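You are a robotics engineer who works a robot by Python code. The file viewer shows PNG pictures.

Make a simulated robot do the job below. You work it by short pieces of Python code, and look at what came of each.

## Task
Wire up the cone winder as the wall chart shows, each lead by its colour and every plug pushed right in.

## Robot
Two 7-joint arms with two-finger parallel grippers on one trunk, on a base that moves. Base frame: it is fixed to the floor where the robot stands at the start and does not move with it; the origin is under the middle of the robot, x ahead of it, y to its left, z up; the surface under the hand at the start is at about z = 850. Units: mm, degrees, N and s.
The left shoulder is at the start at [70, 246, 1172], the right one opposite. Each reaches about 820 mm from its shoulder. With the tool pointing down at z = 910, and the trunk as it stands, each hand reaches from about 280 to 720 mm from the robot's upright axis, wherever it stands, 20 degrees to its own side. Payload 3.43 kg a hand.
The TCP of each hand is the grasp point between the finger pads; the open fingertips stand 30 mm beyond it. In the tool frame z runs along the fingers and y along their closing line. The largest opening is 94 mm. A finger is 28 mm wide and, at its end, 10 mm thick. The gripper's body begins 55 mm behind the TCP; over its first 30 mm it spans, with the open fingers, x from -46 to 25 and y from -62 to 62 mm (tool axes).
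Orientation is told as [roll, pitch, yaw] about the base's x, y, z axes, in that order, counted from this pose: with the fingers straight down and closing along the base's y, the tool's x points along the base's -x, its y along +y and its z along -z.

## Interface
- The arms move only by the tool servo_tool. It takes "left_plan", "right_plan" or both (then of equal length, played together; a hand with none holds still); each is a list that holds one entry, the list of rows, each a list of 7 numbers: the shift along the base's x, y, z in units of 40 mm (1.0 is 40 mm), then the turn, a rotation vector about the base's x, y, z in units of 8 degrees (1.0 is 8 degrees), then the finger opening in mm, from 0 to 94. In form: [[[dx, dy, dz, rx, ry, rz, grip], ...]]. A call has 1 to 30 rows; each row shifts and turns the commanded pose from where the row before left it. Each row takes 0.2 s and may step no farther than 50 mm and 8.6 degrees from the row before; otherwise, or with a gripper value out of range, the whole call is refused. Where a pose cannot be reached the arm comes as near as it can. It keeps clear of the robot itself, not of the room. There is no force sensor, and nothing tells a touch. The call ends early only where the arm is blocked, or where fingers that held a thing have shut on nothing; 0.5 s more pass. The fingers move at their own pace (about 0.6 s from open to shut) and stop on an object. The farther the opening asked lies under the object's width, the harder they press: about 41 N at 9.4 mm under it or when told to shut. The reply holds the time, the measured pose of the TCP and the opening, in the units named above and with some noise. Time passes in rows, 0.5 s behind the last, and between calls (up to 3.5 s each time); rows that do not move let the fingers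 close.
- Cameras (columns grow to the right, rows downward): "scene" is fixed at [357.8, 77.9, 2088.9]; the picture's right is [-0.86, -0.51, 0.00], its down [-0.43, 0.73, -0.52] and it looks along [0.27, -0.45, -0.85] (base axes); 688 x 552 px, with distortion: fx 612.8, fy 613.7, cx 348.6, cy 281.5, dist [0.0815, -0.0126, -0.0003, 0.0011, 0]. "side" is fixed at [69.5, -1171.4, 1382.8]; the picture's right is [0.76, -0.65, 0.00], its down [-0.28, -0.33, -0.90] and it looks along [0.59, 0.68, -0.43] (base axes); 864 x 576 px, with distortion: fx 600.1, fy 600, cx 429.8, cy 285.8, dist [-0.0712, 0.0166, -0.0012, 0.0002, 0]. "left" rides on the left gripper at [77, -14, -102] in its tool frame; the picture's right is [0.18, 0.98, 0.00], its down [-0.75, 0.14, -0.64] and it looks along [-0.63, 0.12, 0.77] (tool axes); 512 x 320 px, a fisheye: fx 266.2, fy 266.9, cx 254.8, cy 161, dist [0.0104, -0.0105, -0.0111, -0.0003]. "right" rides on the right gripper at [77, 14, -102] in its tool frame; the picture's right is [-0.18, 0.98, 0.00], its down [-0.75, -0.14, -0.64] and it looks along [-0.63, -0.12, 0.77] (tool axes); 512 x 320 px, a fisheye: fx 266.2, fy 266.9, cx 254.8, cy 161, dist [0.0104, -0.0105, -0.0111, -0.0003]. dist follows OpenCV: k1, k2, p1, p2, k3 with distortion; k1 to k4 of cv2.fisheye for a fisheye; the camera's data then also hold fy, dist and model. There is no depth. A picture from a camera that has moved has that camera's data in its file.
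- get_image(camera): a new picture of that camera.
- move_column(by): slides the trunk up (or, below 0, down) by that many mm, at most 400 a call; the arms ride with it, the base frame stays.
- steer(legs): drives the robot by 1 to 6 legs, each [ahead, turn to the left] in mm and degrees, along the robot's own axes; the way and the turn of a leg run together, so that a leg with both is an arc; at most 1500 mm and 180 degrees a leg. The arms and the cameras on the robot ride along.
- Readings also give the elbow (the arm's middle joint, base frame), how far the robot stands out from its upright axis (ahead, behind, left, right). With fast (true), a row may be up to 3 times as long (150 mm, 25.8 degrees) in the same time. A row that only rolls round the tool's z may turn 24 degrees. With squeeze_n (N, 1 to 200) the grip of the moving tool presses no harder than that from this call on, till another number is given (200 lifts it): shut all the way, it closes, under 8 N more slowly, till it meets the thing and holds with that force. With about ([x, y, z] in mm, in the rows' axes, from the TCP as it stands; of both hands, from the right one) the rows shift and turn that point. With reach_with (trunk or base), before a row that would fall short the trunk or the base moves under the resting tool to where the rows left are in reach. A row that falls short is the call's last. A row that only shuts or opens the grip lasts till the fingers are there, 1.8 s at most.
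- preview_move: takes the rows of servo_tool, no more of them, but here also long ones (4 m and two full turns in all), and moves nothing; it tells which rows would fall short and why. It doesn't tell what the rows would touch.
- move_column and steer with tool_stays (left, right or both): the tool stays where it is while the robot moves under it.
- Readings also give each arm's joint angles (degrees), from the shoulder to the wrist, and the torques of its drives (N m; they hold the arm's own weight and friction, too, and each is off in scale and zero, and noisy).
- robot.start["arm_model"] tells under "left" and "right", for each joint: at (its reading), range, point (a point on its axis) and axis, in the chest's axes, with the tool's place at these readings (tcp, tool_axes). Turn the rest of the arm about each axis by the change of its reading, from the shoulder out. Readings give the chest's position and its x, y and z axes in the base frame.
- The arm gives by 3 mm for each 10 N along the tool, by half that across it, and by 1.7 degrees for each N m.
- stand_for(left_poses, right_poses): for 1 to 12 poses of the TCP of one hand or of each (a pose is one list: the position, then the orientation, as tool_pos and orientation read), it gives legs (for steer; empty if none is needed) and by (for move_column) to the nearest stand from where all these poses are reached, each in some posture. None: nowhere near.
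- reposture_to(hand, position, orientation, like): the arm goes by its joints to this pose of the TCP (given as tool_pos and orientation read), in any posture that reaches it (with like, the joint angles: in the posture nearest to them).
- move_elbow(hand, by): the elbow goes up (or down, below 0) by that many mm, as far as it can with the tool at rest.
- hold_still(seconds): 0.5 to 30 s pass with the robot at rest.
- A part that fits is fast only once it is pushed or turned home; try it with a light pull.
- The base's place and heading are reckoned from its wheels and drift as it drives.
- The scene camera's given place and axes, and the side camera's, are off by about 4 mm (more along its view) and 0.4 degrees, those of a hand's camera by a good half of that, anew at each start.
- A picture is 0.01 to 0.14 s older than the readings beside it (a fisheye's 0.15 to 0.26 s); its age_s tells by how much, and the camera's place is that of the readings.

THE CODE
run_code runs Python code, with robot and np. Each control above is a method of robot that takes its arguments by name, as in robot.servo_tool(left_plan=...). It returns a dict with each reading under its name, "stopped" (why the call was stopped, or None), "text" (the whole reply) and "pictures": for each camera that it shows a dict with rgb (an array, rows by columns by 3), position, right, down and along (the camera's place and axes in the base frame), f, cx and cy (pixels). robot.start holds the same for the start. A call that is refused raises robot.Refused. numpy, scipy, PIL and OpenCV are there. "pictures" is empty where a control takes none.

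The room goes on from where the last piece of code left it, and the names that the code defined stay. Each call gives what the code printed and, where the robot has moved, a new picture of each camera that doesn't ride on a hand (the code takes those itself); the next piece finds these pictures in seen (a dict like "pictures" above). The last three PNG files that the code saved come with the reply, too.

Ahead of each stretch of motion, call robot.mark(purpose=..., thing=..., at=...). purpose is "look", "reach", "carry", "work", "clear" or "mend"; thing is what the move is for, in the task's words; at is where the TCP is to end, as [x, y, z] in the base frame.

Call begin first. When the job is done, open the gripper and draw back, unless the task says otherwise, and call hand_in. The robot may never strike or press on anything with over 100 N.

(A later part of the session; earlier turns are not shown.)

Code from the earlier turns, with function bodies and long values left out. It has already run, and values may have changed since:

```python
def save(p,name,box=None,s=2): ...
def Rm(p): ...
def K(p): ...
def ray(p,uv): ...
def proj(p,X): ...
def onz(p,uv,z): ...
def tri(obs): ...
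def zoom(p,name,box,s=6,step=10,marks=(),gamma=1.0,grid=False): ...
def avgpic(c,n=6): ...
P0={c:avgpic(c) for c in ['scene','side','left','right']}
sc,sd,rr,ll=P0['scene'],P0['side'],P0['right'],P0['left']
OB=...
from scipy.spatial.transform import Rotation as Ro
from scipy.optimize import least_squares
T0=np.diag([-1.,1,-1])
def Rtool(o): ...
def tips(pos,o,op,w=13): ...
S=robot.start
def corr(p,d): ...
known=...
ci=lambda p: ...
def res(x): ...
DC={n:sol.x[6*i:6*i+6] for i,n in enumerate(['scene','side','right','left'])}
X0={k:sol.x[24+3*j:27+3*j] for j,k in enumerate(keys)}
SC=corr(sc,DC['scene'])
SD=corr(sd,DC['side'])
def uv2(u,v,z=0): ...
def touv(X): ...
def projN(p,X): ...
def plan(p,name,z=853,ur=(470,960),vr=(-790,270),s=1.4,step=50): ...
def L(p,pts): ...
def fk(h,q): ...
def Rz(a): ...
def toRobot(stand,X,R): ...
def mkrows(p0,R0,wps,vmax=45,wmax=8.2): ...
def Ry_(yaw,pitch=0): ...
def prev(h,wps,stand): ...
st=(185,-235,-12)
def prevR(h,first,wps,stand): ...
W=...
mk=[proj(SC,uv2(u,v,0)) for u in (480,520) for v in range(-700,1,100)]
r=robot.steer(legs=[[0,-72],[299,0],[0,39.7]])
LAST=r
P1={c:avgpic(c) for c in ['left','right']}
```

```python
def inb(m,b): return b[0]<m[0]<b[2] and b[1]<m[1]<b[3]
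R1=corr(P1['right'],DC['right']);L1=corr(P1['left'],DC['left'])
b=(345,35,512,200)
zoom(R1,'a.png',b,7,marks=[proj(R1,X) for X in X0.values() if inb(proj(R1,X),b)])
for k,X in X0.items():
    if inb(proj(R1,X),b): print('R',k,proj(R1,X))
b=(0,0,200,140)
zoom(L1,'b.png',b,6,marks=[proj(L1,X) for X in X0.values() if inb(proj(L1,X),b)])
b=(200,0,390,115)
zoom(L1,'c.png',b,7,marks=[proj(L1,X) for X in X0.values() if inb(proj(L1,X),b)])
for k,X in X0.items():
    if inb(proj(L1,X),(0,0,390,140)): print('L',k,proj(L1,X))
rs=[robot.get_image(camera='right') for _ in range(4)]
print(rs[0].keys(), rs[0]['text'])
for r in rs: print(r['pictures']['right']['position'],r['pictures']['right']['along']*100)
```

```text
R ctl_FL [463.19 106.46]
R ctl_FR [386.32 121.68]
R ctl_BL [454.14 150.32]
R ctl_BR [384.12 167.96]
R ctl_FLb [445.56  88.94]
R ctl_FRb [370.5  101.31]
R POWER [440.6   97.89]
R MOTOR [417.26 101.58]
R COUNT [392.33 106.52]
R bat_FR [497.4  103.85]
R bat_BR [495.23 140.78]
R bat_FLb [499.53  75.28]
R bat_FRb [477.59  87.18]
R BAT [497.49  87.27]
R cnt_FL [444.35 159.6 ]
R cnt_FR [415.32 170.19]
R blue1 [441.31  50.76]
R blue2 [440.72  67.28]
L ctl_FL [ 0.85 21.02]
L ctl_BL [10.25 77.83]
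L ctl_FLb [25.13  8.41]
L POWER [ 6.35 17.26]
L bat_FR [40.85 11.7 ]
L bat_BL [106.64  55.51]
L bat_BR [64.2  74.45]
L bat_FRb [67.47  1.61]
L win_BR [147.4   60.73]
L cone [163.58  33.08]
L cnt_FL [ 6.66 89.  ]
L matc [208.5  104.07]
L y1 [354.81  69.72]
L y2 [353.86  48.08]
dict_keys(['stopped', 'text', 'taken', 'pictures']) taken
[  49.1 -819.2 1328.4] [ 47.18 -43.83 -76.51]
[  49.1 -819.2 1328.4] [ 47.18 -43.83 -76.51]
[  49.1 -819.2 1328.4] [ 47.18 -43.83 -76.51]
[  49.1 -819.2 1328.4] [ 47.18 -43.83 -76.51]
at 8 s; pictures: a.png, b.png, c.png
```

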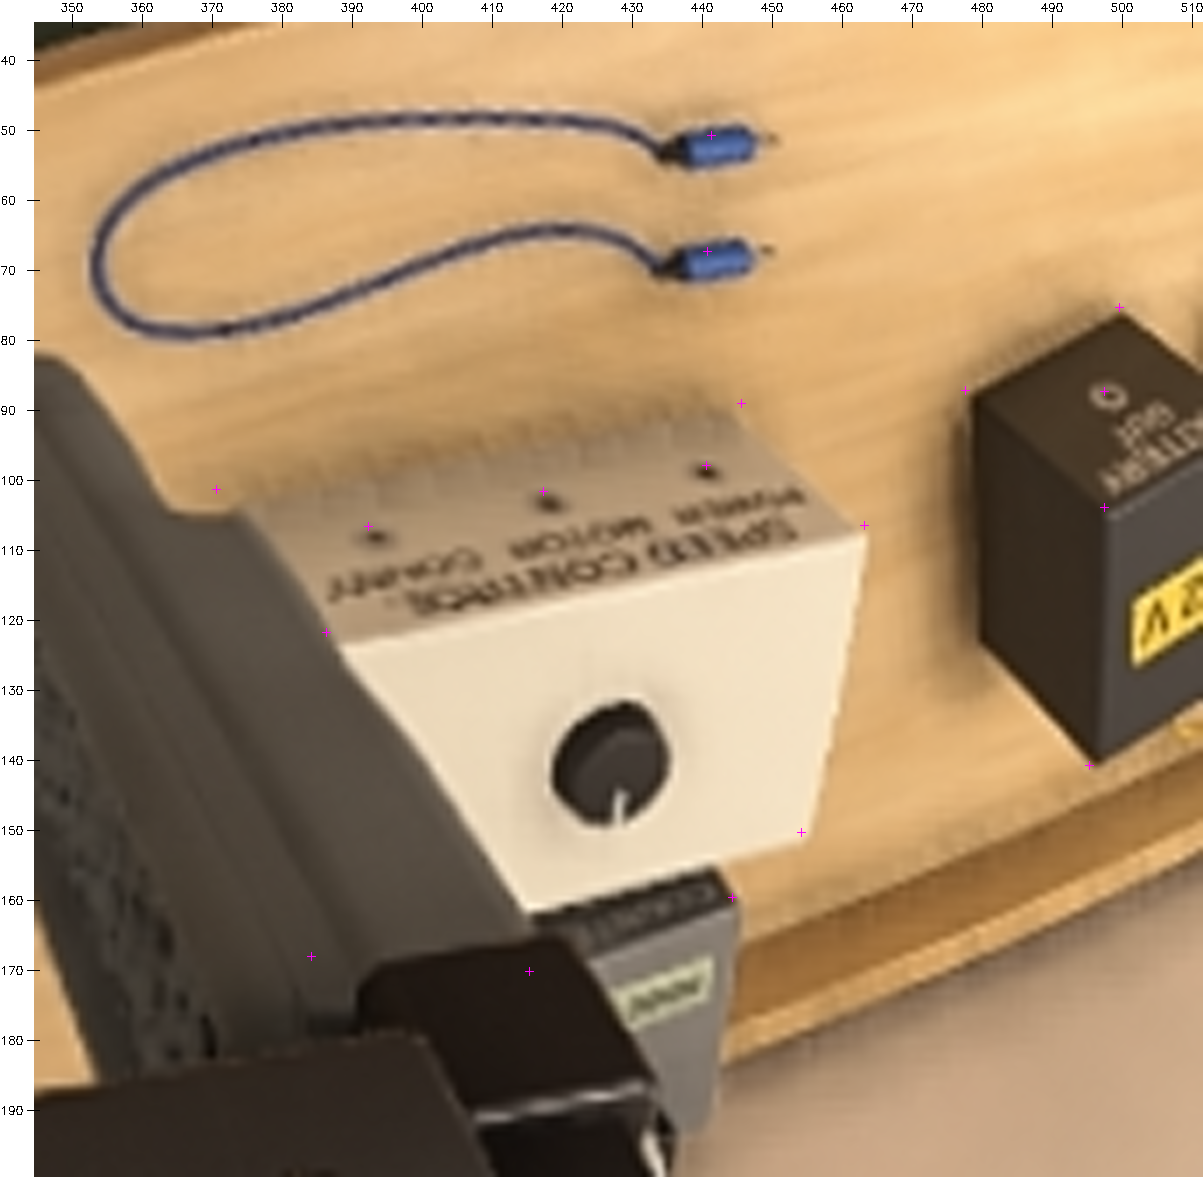

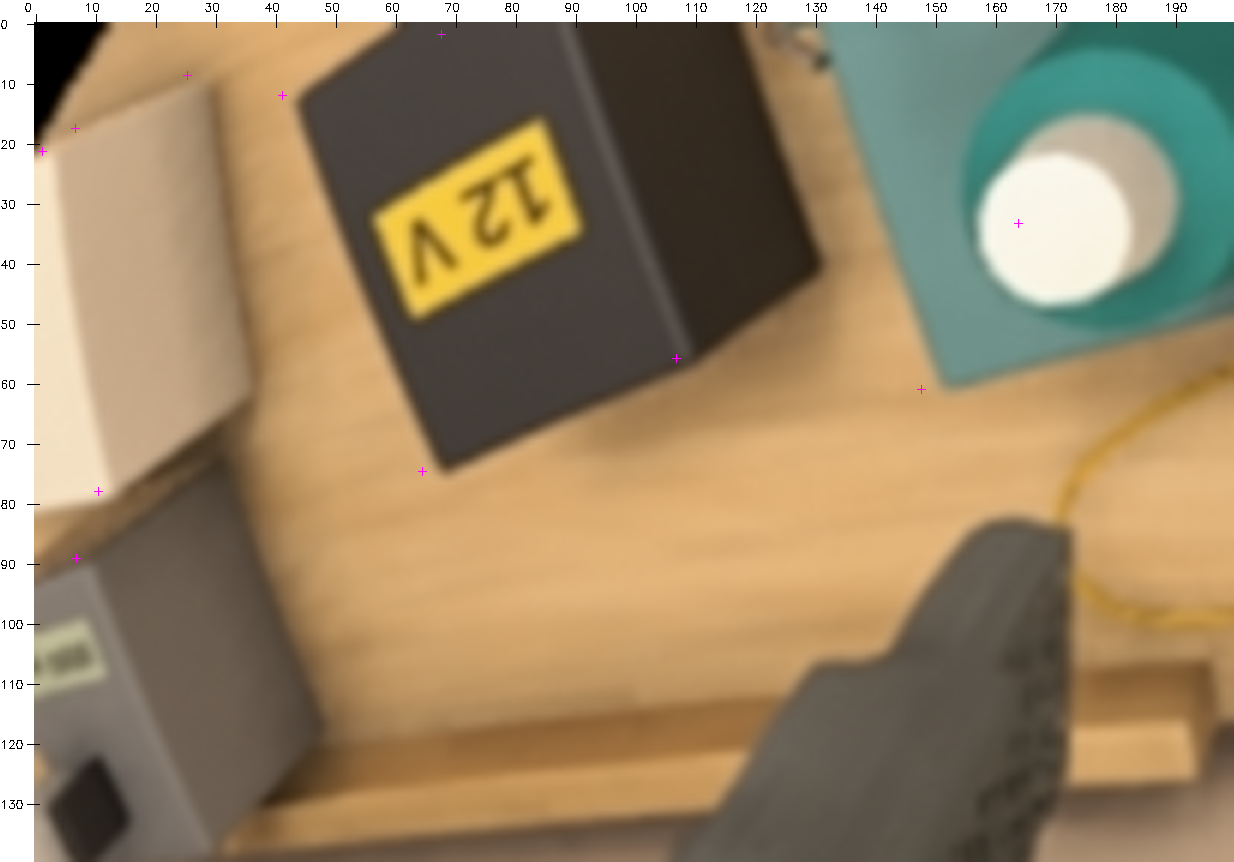

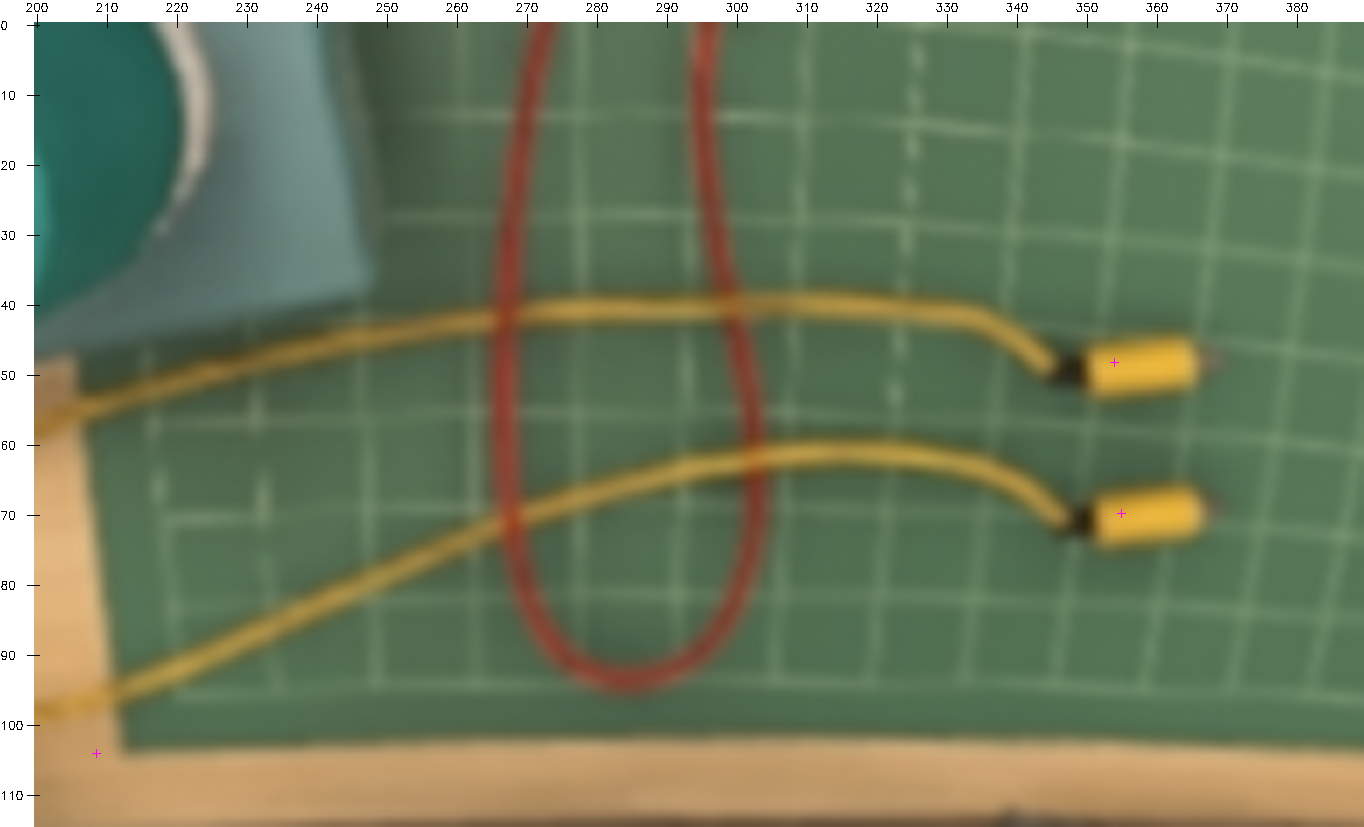

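```python
VIEWS={'sc0':('scene',P0['scene'],0),'sd0':('side',P0['side'],0),'r0':('right',P0['right'],0),'l0':('left',P0['left'],0),'r1':('right',P1['right'],1),'l1':('left',P1['left'],1)}
nm={id(sc):'sc0',id(sd):'sd0',id(rr):'r0',id(ll):'l0'}
OBS=[(k,nm[id(p)],uv,.6) for k,o in OB.items() for p,uv in o if k not in('ctl_FLb','ctl_FRb')]
def add(view,d,s=.5):
    for k,uv in d.items(): OBS.append((k,view,uv,s))
add('r1',{'ctl_FL':(463.8,107.6),'ctl_BL':(455,151),'POWER':(440.7,98.7),'MOTOR':(417.9,103),'COUNT':(393.4,108.1),'bat_FR':(498,104.7),'bat_BR':(496.3,141),'bat_FLb':(500,76),'bat_FRb':(478.3,88),'BAT':(498,87.8),'cnt_FL':(445.3,160),'blue1':(442.5,52.3),'blue2':(442,68.4)})
add('l1',{'ctl_FL':(3,21.5),'ctl_BL':(13,79),'bat_FR':(43.3,12.7),'bat_BL':(109.5,57),'bat_BR':(67.7,75.2),'win_BR':(151.3,61.6),'cone':(169.7,34),'cnt_FL':(9.3,90),'matc':(212.3,104.3),'y1':(358.9,70.1),'y2':(357.9,48.7)},.6)
KNOWN=[(nm[id(p)],X,uv,0) for p,X,uv in known if p is not rr]   # view, point, pixel, epoch of the point
def toolcam(h):
    p=dict(P0[h]); R=Rtool(S[h+'_orientation']); sg=1 if h=='right' else -1
    p['position']=np.array([77,14*sg,-102.])
    for k in ['right','down','along']: p[k]=R.T@P0[h][k]
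    return p
for h in ['left','right']:
    for P,rd in [(P0,S),(P1,LAST)]:
        R=Rtool(rd[h+'_orientation']); print(h,R.T@(P[h]['position']-rd[h+'_tool_pos']),(Rm(P[h])@R).ravel()*100)
TC={h:toolcam(h) for h in ['left','right']}
TOOLOBS=[('right',(-13,-47,30),(182.3,147),1.),('right',(13,-47,30),(168,111.5),1.),('right',(-13,47,30),(333.6,124),1.),('right',(13,47,30),(332.4,83.3),1.),
('left',(13,-47,30),(173,84),1.),('left',(13,47,30),(338,112.8),1.5),('left',(-13,47,30),(323.5,147.5),1.5)]
CN=['scene','side','right','left']; BC=np.array([95,-287,0.])
def drift(p,d):
    q=dict(p);Q=Rz(d[2]);q['position']=Q@(p['position']-BC)+BC+[d[0],d[1],0]
    for k in ['right','down','along']: q[k]=Q@p[k]
    return q
XW=dict(X0); DR=np.zeros(3); DV={}; EXTRA=[]
def BA():
    global DR,XW,CV
    from scipy.sparse import lil_matrix
    ks=sorted({o[0] for o in OBS}); hv=[v for v in VIEWS if VIEWS[v][0] in('left','right')]
    def cams_(x):
        dc={n:x[6*i:6*i+6] for i,n in enumerate(CN)}; dv={v:x[27+6*i:33+6*i] for i,v in enumerate(hv)}; cv={}
        for v,(c,p,e) in VIEWS.items():
            q=corr(p,dc[c]+dv.get(v,0)); cv[v]=drift(q,x[24:27]) if e==0 else q
        return dc,dv,cv
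    n0=27+6*len(hv)
    x0=np.concatenate([DC[n] for n in CN]+[DR]+[DV.get(v,np.zeros(6)) for v in hv])
    cv=cams_(x0)[2]
    for k in ks:
        if k not in XW:
            o=[(cv[o[1]],o[2]) for o in OBS if o[0]==k]
            XW[k]=tri(o)[0] if len(o)>1 else onz(*o[0],870)
    x0=np.concatenate([x0]+[XW[k] for k in ks]); ki={k:i for i,k in enumerate(ks)}
    byv={v:[o for o in OBS if o[1]==v] for v in VIEWS}
    def res(x):
        dc,dv,cv=cams_(x);X=x[n0:].reshape(-1,3);r=[]
        for v,os in byv.items():
            if os: r.append(((projN(cv[v],X[[ki[o[0]] for o in os]])-np.array([o[2] for o in os]))/np.array([[o[3]] for o in os])).ravel())
        for i,n in enumerate(CN): r.append(dc[n]/((1 if i<2 else .55)*np.array([3,3,5,.35,.35,.35])))
        r.append(x[24:27]/[5,5,.6])
        for v in hv: r.append(dv[v]/[.4,.4,.4,.06,.06,.06])
        for v,Xk,uv,e in KNOWN:
            Xk=Rz(x[26])@(Xk-BC)+BC+[x[24],x[25],0] if e==0 else Xk
            r.append((projN(cv[v],[Xk])[0]-uv)/.8)
        for h,Xt,uv,s in TOOLOBS: r.append((projN(corr(TC[h],dc[h]),[Xt])[0]-uv)/s)
        d=dict(zip(ks,X))
        for f in EXTRA: r.append(np.atleast_1d(f(d)))
        return np.concatenate(r)
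    s=least_squares(res,x0,loss='soft_l1',max_nfev=25)
    dc,dv,CV=cams_(s.x);DC.update(dc);DV.update(dv);DR=s.x[24:27]
    XW.update(dict(zip(ks,s.x[n0:].reshape(-1,3))))
    print('rms',np.sqrt(np.mean(s.fun**2)).round(2),'drift',DR,DC)
    for k,v,uv,sg in OBS:
        e=proj(CV[v],XW[k])-uv
        if np.linalg.norm(e)>2.5*sg: print('  big',k,v,e)
def fix(p,c):
    q=corr(p,DC[c]); return drift(q,DR) if c in('scene','side') else q
import time;t=time.time();BA();print(time.time()-t)
for k in XW: print(k,XW[k],touv(XW[k]))
SC=fix(P0['scene'],'scene');SD=fix(P0['side'],'side')
for v,a,b in [('r0',(186,78.2),(210,82.8)),('r1',(433,69.8),(450.3,67)),('r0',(189.3,59.8),(214.5,65)),('r1',(433.7,53.4),(450.7,51.2))]:
    d=onz(CV[v],b,857)-onz(CV[v],a,857);print(np.linalg.norm(d),np.degrees(np.arctan2(d[1],d[0])))
```

```text
left [  75.7  -14.6 -103. ] [ 18.44  98.28   0.04 -75.44  14.18 -64.1  -63.    11.8   76.75]
left [  75.88  -15.1  -102.56] [ 18.2   98.34   0.08 -75.54  14.04 -64.   -62.95  11.58  76.83]
right [  75.02   16.1  -102.63] [-18.37  98.3    0.17 -75.43 -13.98 -64.15 -63.04 -11.92  76.71]
right [  75.98   15.37 -102.8 ] [-18.57  98.26   0.15 -75.2  -14.12 -64.4  -63.26 -12.06  76.51]
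rms 0.37 drift [ 3.47 -1.31  0.37] {'scene': array([ 2.24, -2.14, -0.18, -0.16, -0.55, -0.03]), 'side': array([-0.15, -1.83,  0.22,  0.2 , -0.05,  0.06]), 'right': array([ 2.43,  0.92,  1.35, -0.1 ,  0.02,  0.04]), 'left': array([0.51, 0.68, 0.29, 0.03, 0.1 , 0.11])}
1.7303993701934814
ctl_FL [ 478.95 -630.75  934.82] [ 668.04 -425.41  934.82]
ctl_FR [ 394.41 -798.2   934.4 ] [ 646.84 -611.78  934.4 ]
ctl_BL [ 584.24 -683.63  934.46] [ 785.13 -438.47  934.46]
ctl_BR [ 500.44 -851.56  934.8 ] [ 764.79 -625.05  934.8 ]
ctl_FLb [ 470.39 -631.05  861.89] [ 660.11 -428.66  861.89]
ctl_FRb [ 384.94 -801.5   854.63] [ 639.1  -618.17  854.63]
POWER [ 462.77 -660.64  890.68] [ 663.23 -459.05  890.68]
MOTOR [ 435.42 -714.77  889.24] [ 656.35 -519.31  889.24]
COUNT [ 408.59 -768.45  889.6 ] [ 649.82 -578.97  889.6 ]
bat_FL [ 559.81 -440.53  935.01] [ 677.87 -218.95  935.01]
bat_FR [ 542.14 -529.79  935.11] [ 692.27 -308.79  935.11]
bat_BL [ 673.36 -461.69  935.47] [ 791.72 -199.4   935.47]
bat_BR [ 656.91 -552.39  934.77] [ 807.75 -290.18  934.77]
bat_FLb [ 558.68 -441.14  853.37] [ 677.03 -219.91  853.37]
bat_FRb [ 541.1  -531.43  854.98] [ 691.86 -310.69  854.98]
BAT [ 548.77 -485.58  889.36] [ 683.15 -265.03  889.36]
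win_FL [ 622.58 -251.45  935.12] [671.14 -19.84 935.12]
win_FR [ 597.02 -384.87  933.95] [ 693.46 -153.83  933.95]
win_BR [ 711.74 -407.45  935.23] [ 808.89 -135.22  935.23]
cone [ 680.03 -315.96 1061.17] [ 747.41  -60.41 1061.17]
cnt_FL [ 593.37 -715.18  933.65] [ 804.64 -464.9   933.65]
cnt_FR [ 565.98 -792.1   934.03] [ 805.64 -546.54  934.03]
blue1 [ 388.72 -601.2   858.09] [ 573.15 -429.    858.09]
blue2 [ 423.38 -617.82  857.19] [ 611.43 -432.56  857.19]
red1 [ 672.12 -132.66  856.76] [676.4  108.76 856.76]
red2 [ 652.09 -166.74  857.1 ] [669.44  69.85 857.1 ]
matc [ 845.15 -389.48  849.76] [927.78 -72.08 849.76]
y1 [ 867.48 -122.18  859.06] [855.98 186.37 859.06]
y2 [ 828.67 -115.71  858.72] [817.34 178.98 858.72]
47.54320275989707 65.56285756499413
49.91589854793794 64.41773088843291
48.31099481541152 64.61178168718894
48.21446453824572 64.28636451022102
at 8 s; pictures: none, as the robot has not moved
```

```python
from scipy.interpolate import PchipInterpolator
from scipy.spatial.transform import Slerp
MLOG={'left':[],'right':[]}
def logmount(h,p,rd):
    R=Rtool(rd[h+'_orientation']); MLOG[h].append((R.T@(p['position']-rd[h+'_tool_pos']),Rm(p)@R))
    TC[h]['position']=np.mean([m[0] for m in MLOG[h]],0)
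    M=np.mean([m[1] for m in MLOG[h]],0);a,_,b=np.linalg.svd(M)
    TC[h]['right'],TC[h]['down'],TC[h]['along']=a@b
for h in MLOG:
    logmount(h,P0[h],S);logmount(h,P1[h],LAST)
def toolpose(h,p):
    a,_,b=np.linalg.svd(Rm(p)); R=(a@b).T@Rm(TC[h]); return p['position']-R@TC[h]['position'],R
def eul(R): return Ro.from_matrix(R@T0).as_euler('xyz',degrees=True)
CMD={h:[*toolpose(h,P1[h]),94.] for h in MLOG}
def pathfun(h,wps,v,w):
    ps=[CMD[h][0]]+[np.array(x[0],float) for x in wps]; Rs=[CMD[h][1]]+[x[1] for x in wps]; gs=[CMD[h][2]]+[x[2] for x in wps]
    d=[max(np.linalg.norm(ps[i+1]-ps[i])/v,np.degrees(Ro.from_matrix(Rs[i+1]@Rs[i].T).magnitude())/w,.05) for i in range(len(wps))]
    t=np.concatenate([[0],np.cumsum(d)]);T=t[-1];t=t/T
    return PchipInterpolator(t,np.array(ps)),Slerp(t,Ro.from_matrix(np.array(Rs))),(lambda s:np.interp(s,t,gs)),T
def build(plans,v=36,w=7.5,nmin=1):
    F={h:pathfun(h,wps,v,w) for h,wps in plans.items()}
    n=max(nmin,int(np.ceil(max(f[3] for f in F.values()))))
    while True:
        wt=np.ones(n)
        if n>=3: wt[0]=wt[-1]=.55
        s=np.clip(np.concatenate([[0],np.cumsum(wt)])/wt.sum(),0,1); out={};ok=True
        for h,(fp,fr,fg,T) in F.items():
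            P=fp(s);R=fr(s);dP=np.diff(P,axis=0);dR=(R[1:]*R[:-1].inv()).as_rotvec(degrees=True)
            ok&=np.linalg.norm(dP,axis=1).max()<49 and np.linalg.norm(dR,axis=1).max()<8.5
            out[h+'_plan']=[np.column_stack([dP/40,dR/8,fg(s[1:])]).tolist()]
        if ok: return out
        n+=1
def show(r):
    for h in MLOG: print(h,r[h+'_tool_pos'],touv(np.array(r[h+'_tool_pos'])),r[h+'_orientation'],r[h+'_opening'],'cmd',CMD[h][0],eul(CMD[h][1]),'\n   q',r[h+'_joint angles'],'tq',r[h+'_joint torques'])
    print('t',r['clock'],'stopped',r['stopped'],'chest',r['chest position'])
def pv(v=36,w=7.5,**plans): return robot.preview_move(**build(plans,v,w))['text']
HIST=[]
def go(v=36,w=7.5,nmin=1,kw={},check=True,**plans):
    global LAST
    pl=build(plans,v,w,nmin)
    if check:
        t=robot.preview_move(**pl)['text']
        if 'every row is in reach' not in t: raise RuntimeError(t)
    r=robot.servo_tool(**pl,**kw); LAST=r; HIST.append(r)
    for h,wps in plans.items(): CMD[h]=[np.array(wps[-1][0],float),wps[-1][1],wps[-1][2]]
    print('rows',len(list(pl.values())[0][0])); show(r)
    if r['stopped']: print(r['text']); raise RuntimeError('stopped')
    return r
def look(h,name=None,n=4):
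    p=avgpic(h,n); logmount(h,p,LAST)
    if name: VIEWS[name]=(h,p,1)
    t,R=toolpose(h,p); print('cam-tcp',t,eul(R)); return p
BA()
def hd(a): return np.array([np.cos(np.radians(a)),np.sin(np.radians(a)),0])
g=XW['blue2']-5.5*hd(64.8); g[2]=925; print(g)
robot.mark(purpose='reach',thing='blue lead, first plug',at=[g[0],g[1],881])
r=go(right=[((290,-850,1110),Ry_(5),70),((g[0]-8,g[1]-25,985),Ry_(55),40),(g,Ry_(64.8),36)])
print(r['text'], r['pictures'].keys())
p=look('right','r2'); save(p,'r.png')
```

```text
rms 0.36 drift [ 2.83 -0.2   0.43] {'scene': array([ 1.15, -2.16, -0.63, -0.17, -0.63, -0.02]), 'side': array([ 0.73, -1.72, -2.42,  0.28, -0.03, -0.04]), 'right': array([ 0.42, -0.7 ,  1.01, -0.04, -0.04,  0.04]), 'left': array([ 1.6 , -0.31,  0.08, -0.01,  0.11,  0.16])}
[ 419.96 -622.64  925.  ]
rows 16
left [736.0, -260.3, 1176.4] [ 780.59   11.21 1176.4 ] [0.1, -0.1, -32.2] 93.9 cmd [ 735.29 -260.85 1176.33] [  0.08  -0.07 -32.27] 
   q [154.1, -3.8, -23.4, 81.9, 40.3, -90.3, 3.4] tq [13.5, -0.86, -2.25, -7.34, 0.03, 0.04, -0.09]
right [419.6, -621.9, 925.1] [ 609.3 -437.7  925.1] [0.0, 0.0, 64.7] 35.8 cmd [ 419.96 -622.64  925.  ] [ 0.   0.  64.8] 
   q [143.7, -13.0, 14.8, 109.3, 12.3, -37.7, -70.0] tq [8.89, 4.09, -0.14, -3.75, 0.08, -0.06, -0.11]
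t 11.5 stopped None chest [94.5, -285.8, 1172.5]
clock: 11.5
left_tool_pos: [736.0, -260.3, 1176.4]
left_orientation: [0.1, -0.1, -32.2]
left_opening: 93.9
left_joint angles: [154.1, -3.8, -23.4, 81.9, 40.3, -90.3, 3.4]
left_joint torques: [13.5, -0.86, -2.25, -7.34, 0.03, 0.04, -0.09]
left_elbow: [412.7, -203.6, 1420.8]
right_tool_pos: [419.6, -621.9, 925.1]
right_orientation: [0.0, 0.0, 64.7]
right_opening: 35.8
right_joint angles: [143.7, -13.0, 14.8, 109.3, 12.3, -37.7, -70.0]
right_joint torques: [8.89, 4.09, -0.14, -3.75, 0.08, -0.06, -0.11]
right_elbow: [218.9, -571.0, 1382.9]
right joints allow a turn about the tool's z of: [10.0, -170.0]
trunk travel left (down, up): [-752.0, 88.0]
robot x, y, heading: [95.4, -287.4, -32.2]
stands out: [574.0, 272.0, 425.0, 311.0]
chest position: [94.5, -285.8, 1172.5]
chest axes: [[0.8458, -0.5336, 0.0], [0.5336, 0.8458, 0.0], [0.0001, 0.0, 1.0]] dict_keys([])
cam-tcp [ 420.92 -622.89  924.47] [ 0.11 -0.   64.73]
at 12 s; pictures: scene, side, r.png
```

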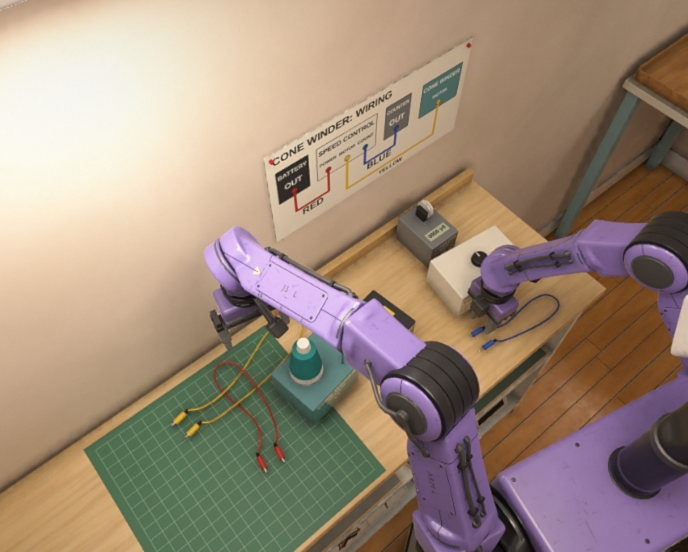

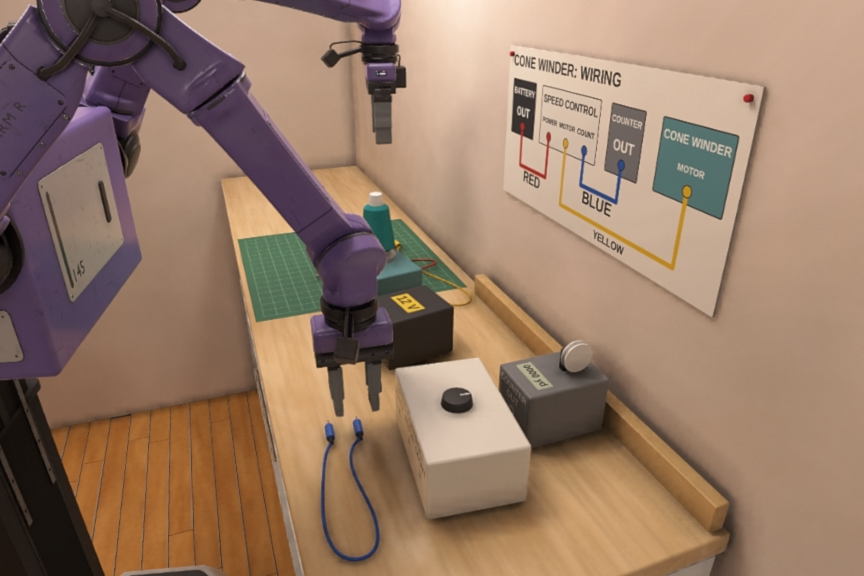

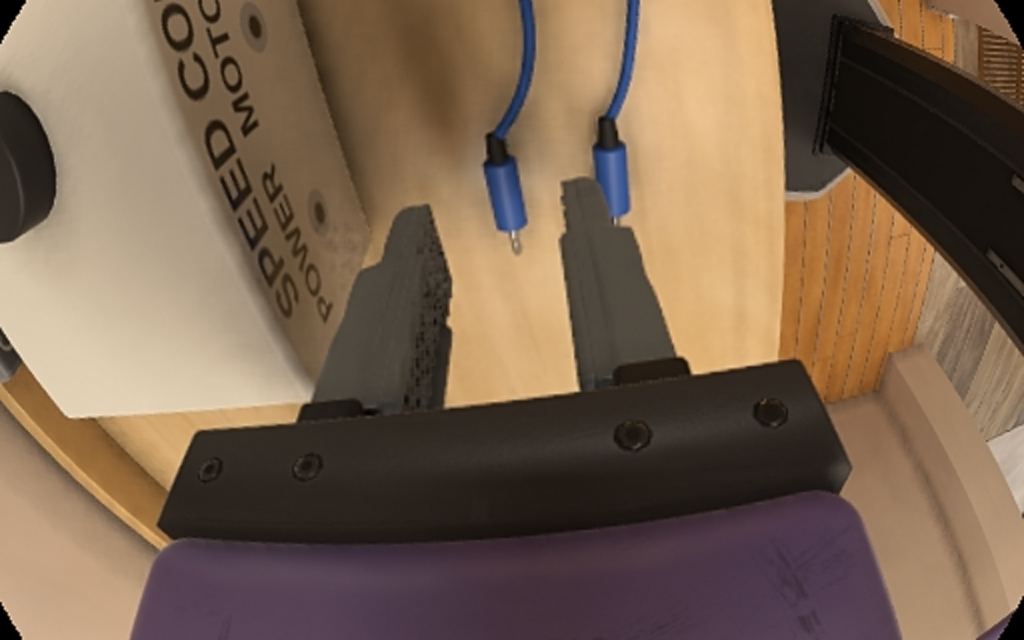

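```python
p2=p; q=fix(p2,'right'); t,R=toolpose('right',p2)
tp=tips(t,eul(R),35.8)
zoom(q,'a.png',(190,50,330,160),9,marks=[proj(q,XW[k]) for k in('blue1','blue2')]+[proj(q,x) for x in tp],gamma=.8,grid=True)
zoom(q,'b.png',(105,0,200,130),8,marks=[proj(q,XW[k]) for k in('POWER','MOTOR')],gamma=.8,grid=True)
s2=avgpic('side'); qs=fix(s2,'side')
zoom(qs,'c.png',(310,350,400,455),9,marks=[proj(qs,x) for x in tp]+[proj(qs,XW[k]) for k in('blue1','blue2')],gamma=.8,grid=True)
for k in ('blue1','blue2','POWER','MOTOR'): print(k,proj(q,XW[k]),proj(qs,XW[k]))
for x in tp: print(R.T@(x-t),proj(q,x),proj(qs,x))
print(pv(right=[(g-[0,0,44],Ry_(64.8),36),(g,Ry_(64.8),0),(uv2(600,-575,915),Ry_(-27),0)]))
print([m[0] for m in MLOG['right']])
```

```text
blue1 [310.47  87.69] [329.5  430.66]
blue2 [255.93  95.1 ] [357.84 426.59]
POWER [160.35 104.96] [399.37 410.07]
MOTOR [128.7    6.84] [408.82 440.61]
[-13.  -17.9  30. ] [227.98 139.67] [369.15 398.26]
[-13.  -27.9  30. ] [212.26 142.21] [376.44 397.13]
[ 13.  -17.9  30. ] [216.82 102.11] [372.6  409.83]
[ 13.  -27.9  30. ] [199.81 105.44] [380.09 408.63]
[-13.   17.9  30. ] [286.84 130.65] [342.72 402.35]
[-13.   27.9  30. ] [303.49 128.25] [335.26 403.5 ]
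[13.  17.9 30. ] [281.14  91.16] [345.46 414.15]
[13.  27.9 30. ] [299.42  88.51] [337.78 415.37]
every row is in reach
[array([  75.02,   16.1 , -102.63]), array([  75.98,   15.37, -102.8 ]), array([  76.03,   12.95, -101.8 ])]
at 12 s; pictures: scene, side, a.png, b.png, c.png
```

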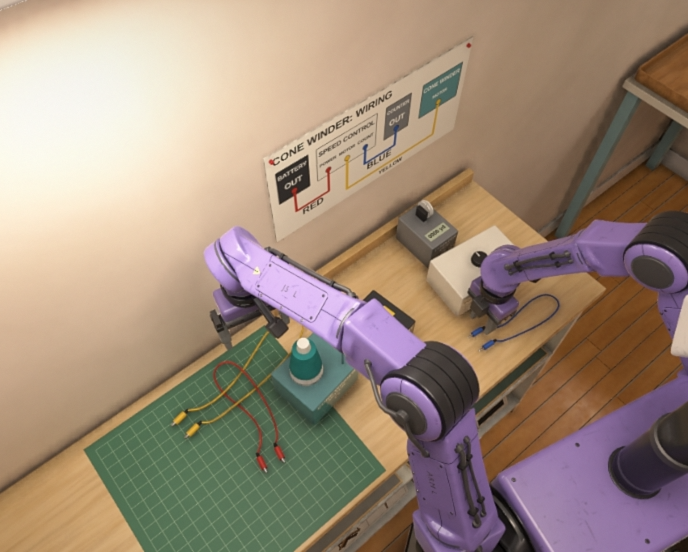

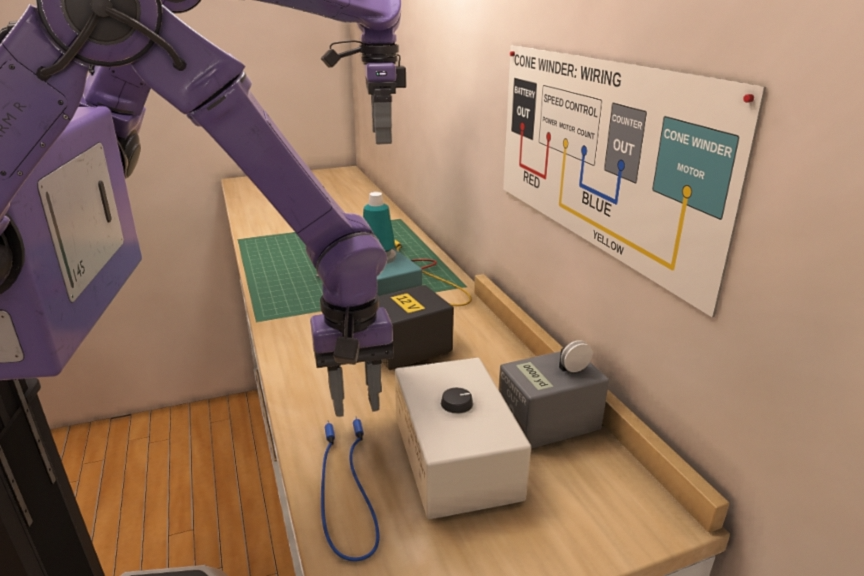

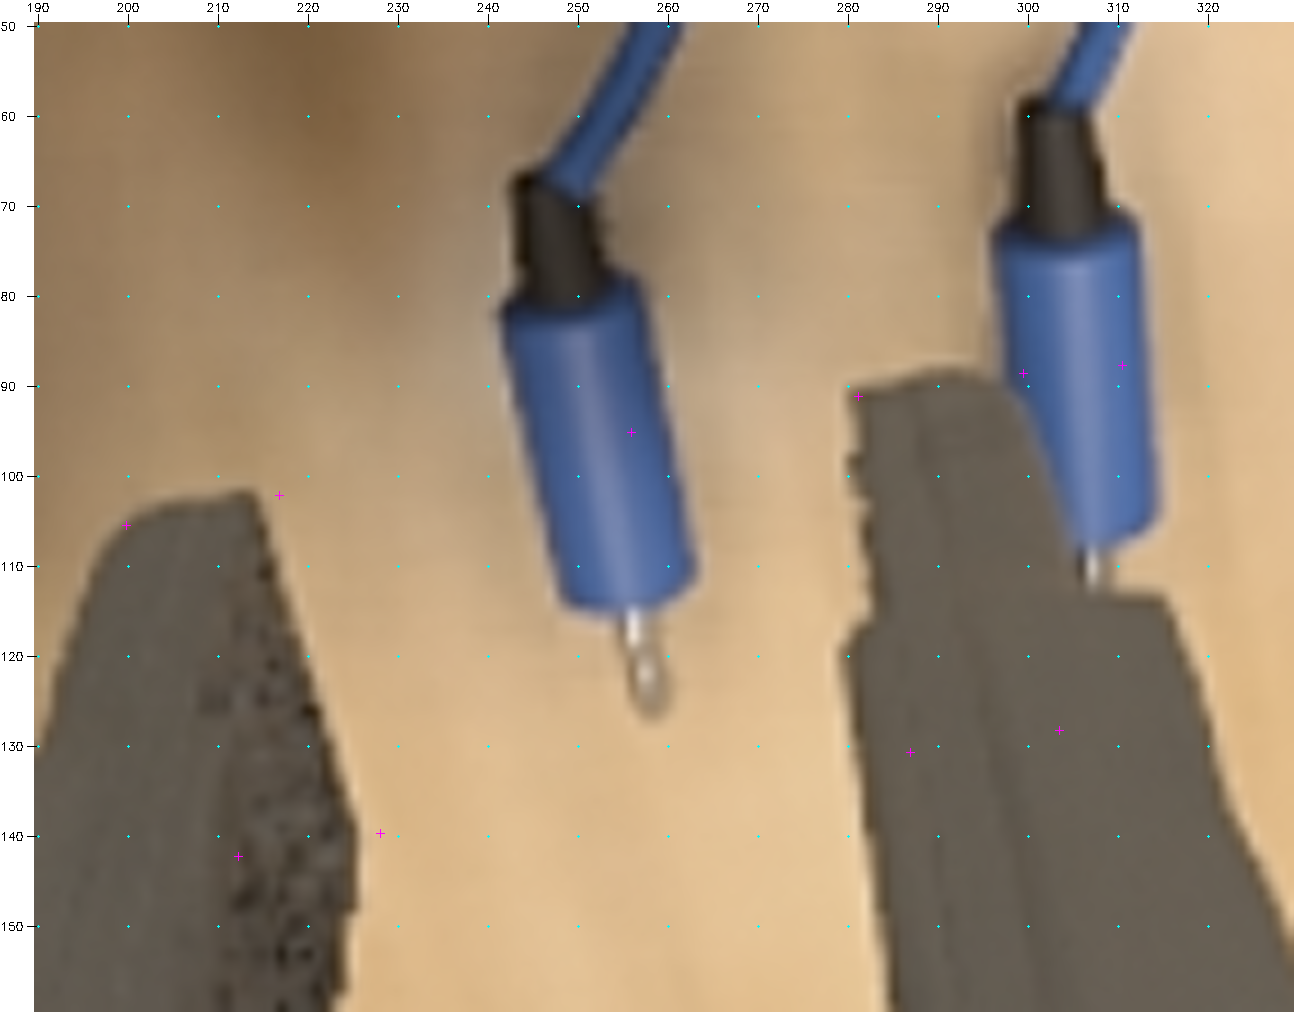

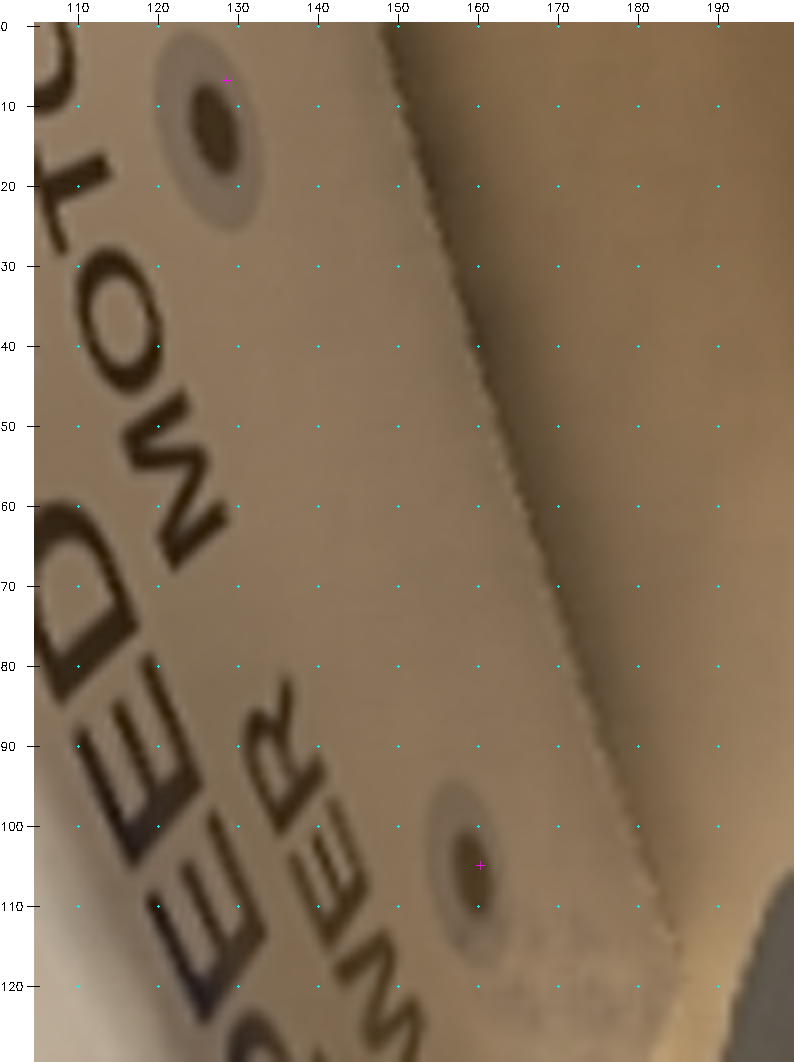

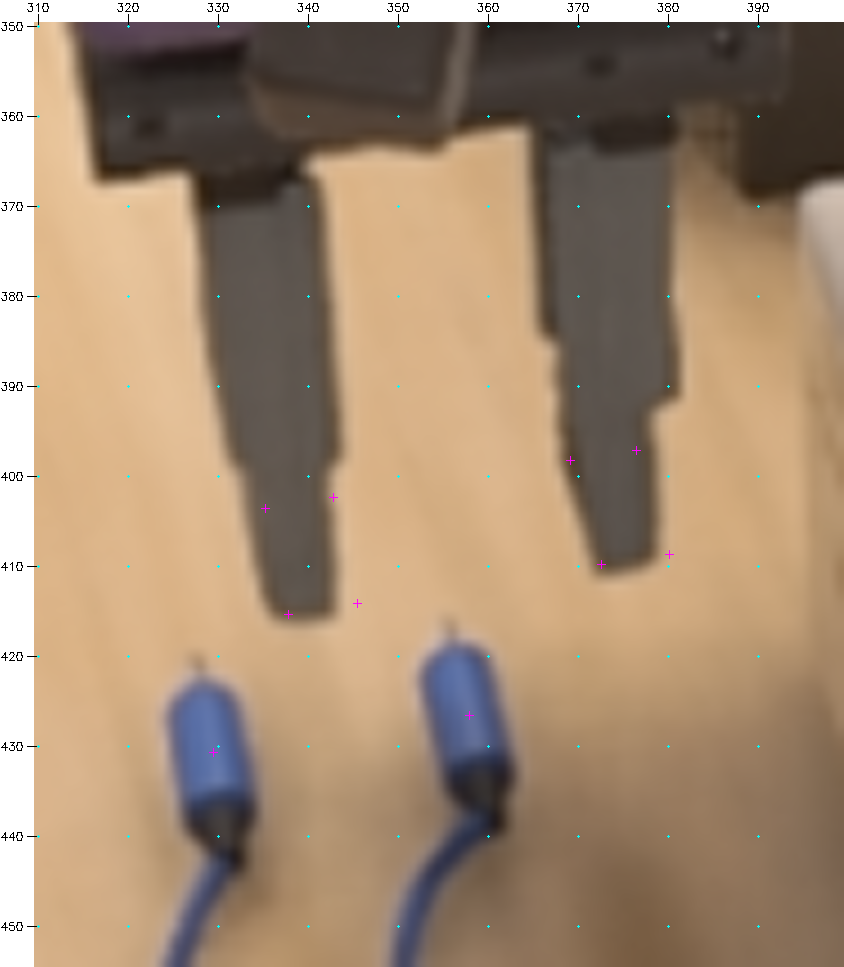

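```python
for i in range(5):
    r=robot.hold_still(seconds=0.5); LAST=r
    for h in ['right','left']:
        p=robot.get_image(camera=h)['pictures'][h]; logmount(h,p,r)
        print(h,r[h+'_tool_pos'],r[h+'_orientation'],p['position'],MLOG[h][-1][0],p['along']*100)
    print(r['clock'],r['chest position'],r['robot x, y, heading'],np.array(r['chest axes']).T@fk('right',r['right_joint angles'])[0]+r['chest position'])
```

```text
right [419.6, -621.9, 925.0] [0.0, -0.1, 64.7] [ 375.3 -685.2 1026.7] [  75.98   13.   -101.83] [ 37.64  52.13 -76.6 ]
left [736.1, -260.3, 1176.3] [0.1, -0.1, -32.2] [ 663.6 -232.5 1278.7] [  75.98  -14.93 -102.56] [ 59.6  -23.71 -76.72]
12.0 [94.7, -285.9, 1172.5] [95.4, -287.4, -32.2] [ 418.73 -621.96  925.12]
right [419.7, -621.9, 925.1] [0.0, -0.1, 64.7] [ 375.3 -685.2 1026.9] [  76.03   13.09 -101.93] [ 37.66  52.12 -76.59]
left [736.1, -260.2, 1176.3] [0.1, -0.1, -32.2] [ 663.6 -232.5 1278.7] [  75.93  -15.02 -102.56] [ 59.6  -23.71 -76.72]
12.5 [94.7, -285.9, 1172.5] [95.4, -287.5, -32.2] [ 418.73 -621.96  925.08]
right [419.6, -621.9, 925.1] [0.0, -0.1, 64.7] [ 375.3 -685.2 1026.9] [  75.98   13.   -101.93] [ 37.66  52.11 -76.59]
left [736.1, -260.3, 1176.3] [0.1, -0.1, -32.2] [ 663.6 -232.5 1278.7] [  75.98  -14.93 -102.56] [ 59.6  -23.71 -76.72]
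13.0 [94.7, -285.9, 1172.5] [95.4, -287.5, -32.2] [ 418.73 -621.96  925.08]
right [419.6, -621.9, 925.1] [0.0, -0.1, 64.7] [ 375.3 -685.2 1026.9] [  75.98   13.   -101.93] [ 37.66  52.11 -76.6 ]
left [736.1, -260.2, 1176.3] [0.1, -0.1, -32.2] [ 663.6 -232.5 1278.7] [  75.93  -15.02 -102.56] [ 59.6  -23.71 -76.72]
13.6 [94.7, -285.9, 1172.5] [95.4, -287.5, -32.2] [ 418.72 -622.    925.08]
right [419.6, -621.9, 925.1] [0.0, -0.1, 64.7] [ 375.3 -685.2 1026.8] [  75.98   13.   -101.83] [ 37.65  52.11 -76.6 ]
left [736.1, -260.2, 1176.3] [0.1, -0.1, -32.2] [ 663.6 -232.5 1278.7] [  75.93  -15.02 -102.56] [ 59.6  -23.71 -76.72]
14.1 [94.7, -285.9, 1172.5] [95.4, -287.5, -32.2] [ 418.72 -622.    925.12]
at 14 s; pictures: scene, side
```

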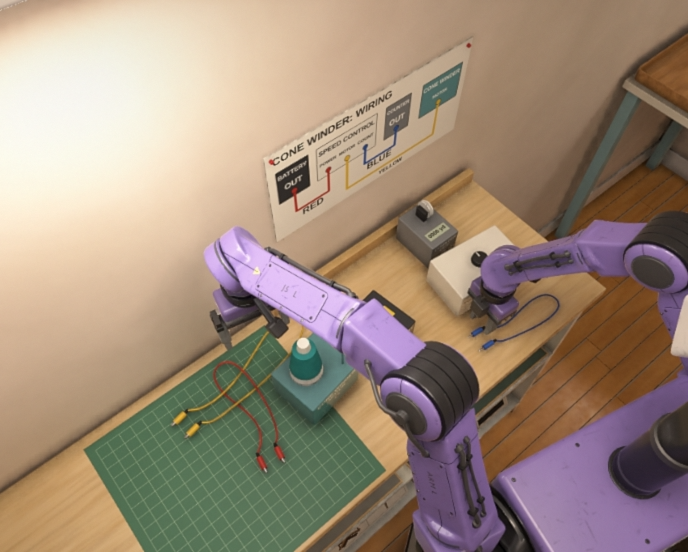

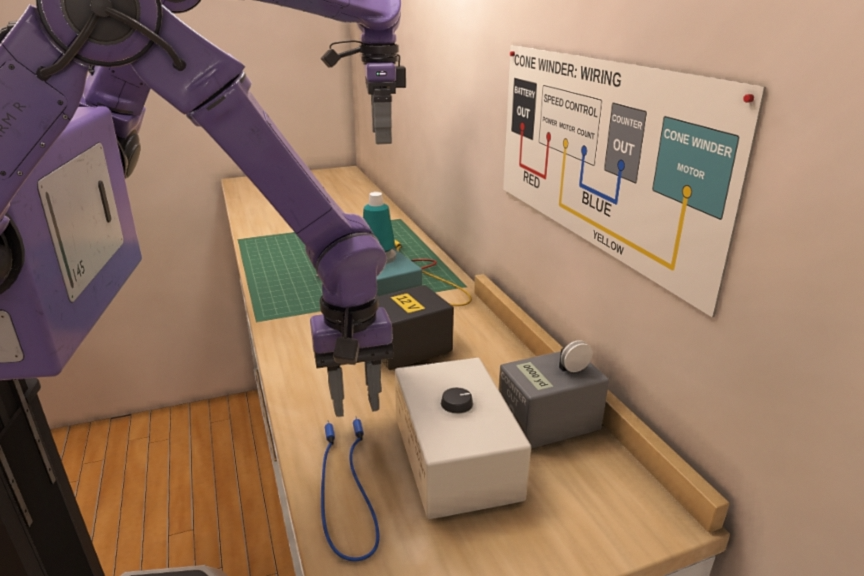

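```python
def logmount(h,p,rd):
    R=Rtool(rd[h+'_orientation']); MLOG[h].append((R.T@(p['position']-rd[h+'_tool_pos']),Rm(p)@R))
for h,sg in (('right',1),('left',-1)):
    TC[h]['position']=np.array([76.6,14.35*sg,-102.3])
    M=np.array([[-.1843*sg,.9829,0],[-.7538,-.1413*sg,-.6418],[-.6308,-.1183*sg,.7669]]);a,_,b=np.linalg.svd(M)
    TC[h]['right'],TC[h]['down'],TC[h]['along']=a@b
t,R=toolpose('right',p2);print(t,eul(R))
add('r2',{'POWER':(158.8,105.9),'MOTOR':(126.5,13),'blue2':(252.4,96.2),'blue1':(305.6,88.8)},.5)
TOOLOBS+=[('right',(-13,-17.9,30),(225.6,139),1.),('right',(13,-17.9,30),(214.2,101.3),1.),('right',(13,17.9,30),(280,90.3),1.)]
KNOWN+=[('sd0',t+R@[13,-22.9,30],(375.3,410.5),1),('sd0',t+R@[13,22.9,30],(339.4,416.2),1)]
t0,R0=toolpose('right',P0['right']);t1,R1_=toolpose('left',P0['left'])
dr=t0-S['right_tool_pos'];dl=t1-S['left_tool_pos'];print(dr,dl)
KNOWN[:]=[(v,X+(0 if e else (dr if X[1]<0 else dl)),uv,e) for v,X,uv,e in KNOWN]
EXTRA[:]=[lambda d:np.array([d['POWER'][2]-d['MOTOR'][2],d['COUNT'][2]-d['MOTOR'][2],d['BAT'][2]-d['MOTOR'][2],d['blue1'][2]-d['blue2'][2],*(d['POWER']+d['COUNT']-2*d['MOTOR'])[:2]])/.15]
BA();BA()
for k in ['blue1','blue2','POWER','MOTOR','COUNT','ctl_FL','ctl_FR','ctl_BL','ctl_BR','matc']: print(k,XW[k])
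q=CV['r2']
for z in [XW['blue2'][2],855.5]:
    pts=[onz(q,uv,z) for uv in [(246.7,67),(249,79.7),(255.7,111.7),(258.3,127),(241.3,81.5),(256.5,78.3)]]
    print([R.T@(x-t) for x in pts])
print(DV)
```

```text
[ 421.02 -621.81  924.66] [ 0.07 -0.06 64.72]
[1.52 1.63 0.31] [ 0.8  -0.3   0.62]
rms 0.45 drift [ 3.67 -0.67  0.44] {'scene': array([ 1.37, -1.81,  1.76, -0.16, -0.56, -0.06]), 'side': array([ 0.6 , -2.97,  0.77,  0.26, -0.01, -0.04]), 'right': array([ 1.64,  0.57,  0.83, -0.06, -0.12,  0.04]), 'left': array([0.95, 0.04, 0.64, 0.06, 0.04, 0.13])}
  big POWER sd0 [-0.11  1.65]
rms 0.45 drift [ 3.67 -0.67  0.44] {'scene': array([ 1.37, -1.81,  1.76, -0.16, -0.56, -0.06]), 'side': array([ 0.6 , -2.97,  0.77,  0.26, -0.01, -0.04]), 'right': array([ 1.64,  0.57,  0.83, -0.06, -0.12,  0.04]), 'left': array([0.95, 0.04, 0.64, 0.06, 0.04, 0.13])}
  big POWER sd0 [-0.11  1.65]
blue1 [ 390.26 -599.99  855.87]
blue2 [ 424.48 -616.66  855.86]
POWER [ 463.79 -658.98  888.86]
MOTOR [ 436.96 -712.62  888.85]
COUNT [ 410.14 -766.28  888.86]
ctl_FL [ 480.06 -629.01  934.54]
ctl_FR [ 395.76 -796.43  934.23]
ctl_BL [ 585.45 -681.81  934.13]
ctl_BR [ 501.96 -849.72  934.34]
matc [ 845.57 -387.91  849.45]
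[array([16.4 , -0.64, 68.78]), array([ 6.94, -0.92, 68.79]), array([-18.85,  -1.01,  68.82]), array([-32.33,  -1.47,  68.83]), array([ 6.63, -6.38, 68.79]), array([ 7.02,  4.31, 68.8 ])]
[array([16.27, -0.67, 69.15]), array([ 6.8 , -0.96, 69.16]), array([-19.05,  -1.04,  69.18]), array([-32.56,  -1.51,  69.2 ]), array([ 6.48, -6.43, 69.15]), array([ 6.88,  4.28, 69.16])]
{'r0': array([ 0.02, -0.03,  0.08, -0.  , -0.01, -0.01]), 'l0': array([ 0.  , -0.01, -0.04, -0.  ,  0.01, -0.  ]), 'r1': array([ 0.1 , -0.06, -0.01, -0.01, -0.01,  0.01]), 'l1': array([ 0.14,  0.1 , -0.01,  0.01, -0.01,  0.01]), 'r2': array([-0.12, -0.02, -0.47, -0.  ,  0.01, -0.  ])}
at 14 s; pictures: none, as the robot has not moved
```

```python
gp=CMD['right'][0]+R@[0,-1.0,43.7]
r=go(v=16,right=[(gp,Ry_(64),30)])
def grip(h,g,**kw):
    global LAST
    r=robot.servo_tool(**{h+'_plan':[[[0,0,0,0,0,0,g]]]},**kw); LAST=r; HIST.append(r); CMD[h][2]=g; show(r); return r
r=grip('right',0)
p3=look('right','r3'); save(p3,'r.png'); zoom(p3,'a.png',(200,60,320,190),8,gamma=.7,grid=True)
```

```text
rows 3
left [736.1, -260.1, 1176.3] [ 780.62   11.43 1176.3 ] [0.1, -0.1, -32.2] 93.9 cmd [ 735.29 -260.85 1176.33] [  0.08  -0.07 -32.27] 
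   q [154.1, -3.8, -23.4, 81.9, 40.3, -90.2, 3.4] tq [13.32, -1.51, -1.8, -6.92, -0.03, 0.08, -0.08]
right [420.9, -623.9, 880.3] [ 611.21 -439.12  880.3 ] [0.1, 0.0, 63.9] 31.5 cmd [ 420.84 -623.01  881.3 ] [ 0.  0. 64.] 
   q [135.9, -13.3, 13.9, 106.8, 7.6, -31.9, -68.4] tq [9.44, 3.26, -0.19, -3.63, 0.07, -0.04, 0.02]
t 15.2 stopped None chest [96.5, -285.4, 1172.4]
left [736.1, -260.2, 1176.2] [ 780.65   11.34 1176.2 ] [0.1, -0.1, -32.2] 93.9 cmd [ 735.29 -260.85 1176.33] [  0.08  -0.07 -32.27] 
   q [154.1, -3.8, -23.4, 81.9, 40.3, -90.2, 3.4] tq [13.76, -1.9, -2.27, -7.0, 0.02, 0.06, -0.14]
right [420.5, -622.4, 880.9] [ 610.32 -437.86  880.9 ] [0.1, 0.0, 63.9] 10.8 cmd [ 420.84 -623.01  881.3 ] [ 0.  0. 64.] 
   q [136.0, -13.4, 13.9, 106.9, 7.6, -31.8, -68.3] tq [10.03, 3.31, 0.02, -3.52, 0.14, -0.16, -0.02]
t 15.7 stopped None chest [96.5, -285.5, 1172.4]
cam-tcp [ 420.17 -622.    880.52] [ 0.09 -0.04 63.89]
at 16 s; pictures: scene, side, r.png, a.png
```

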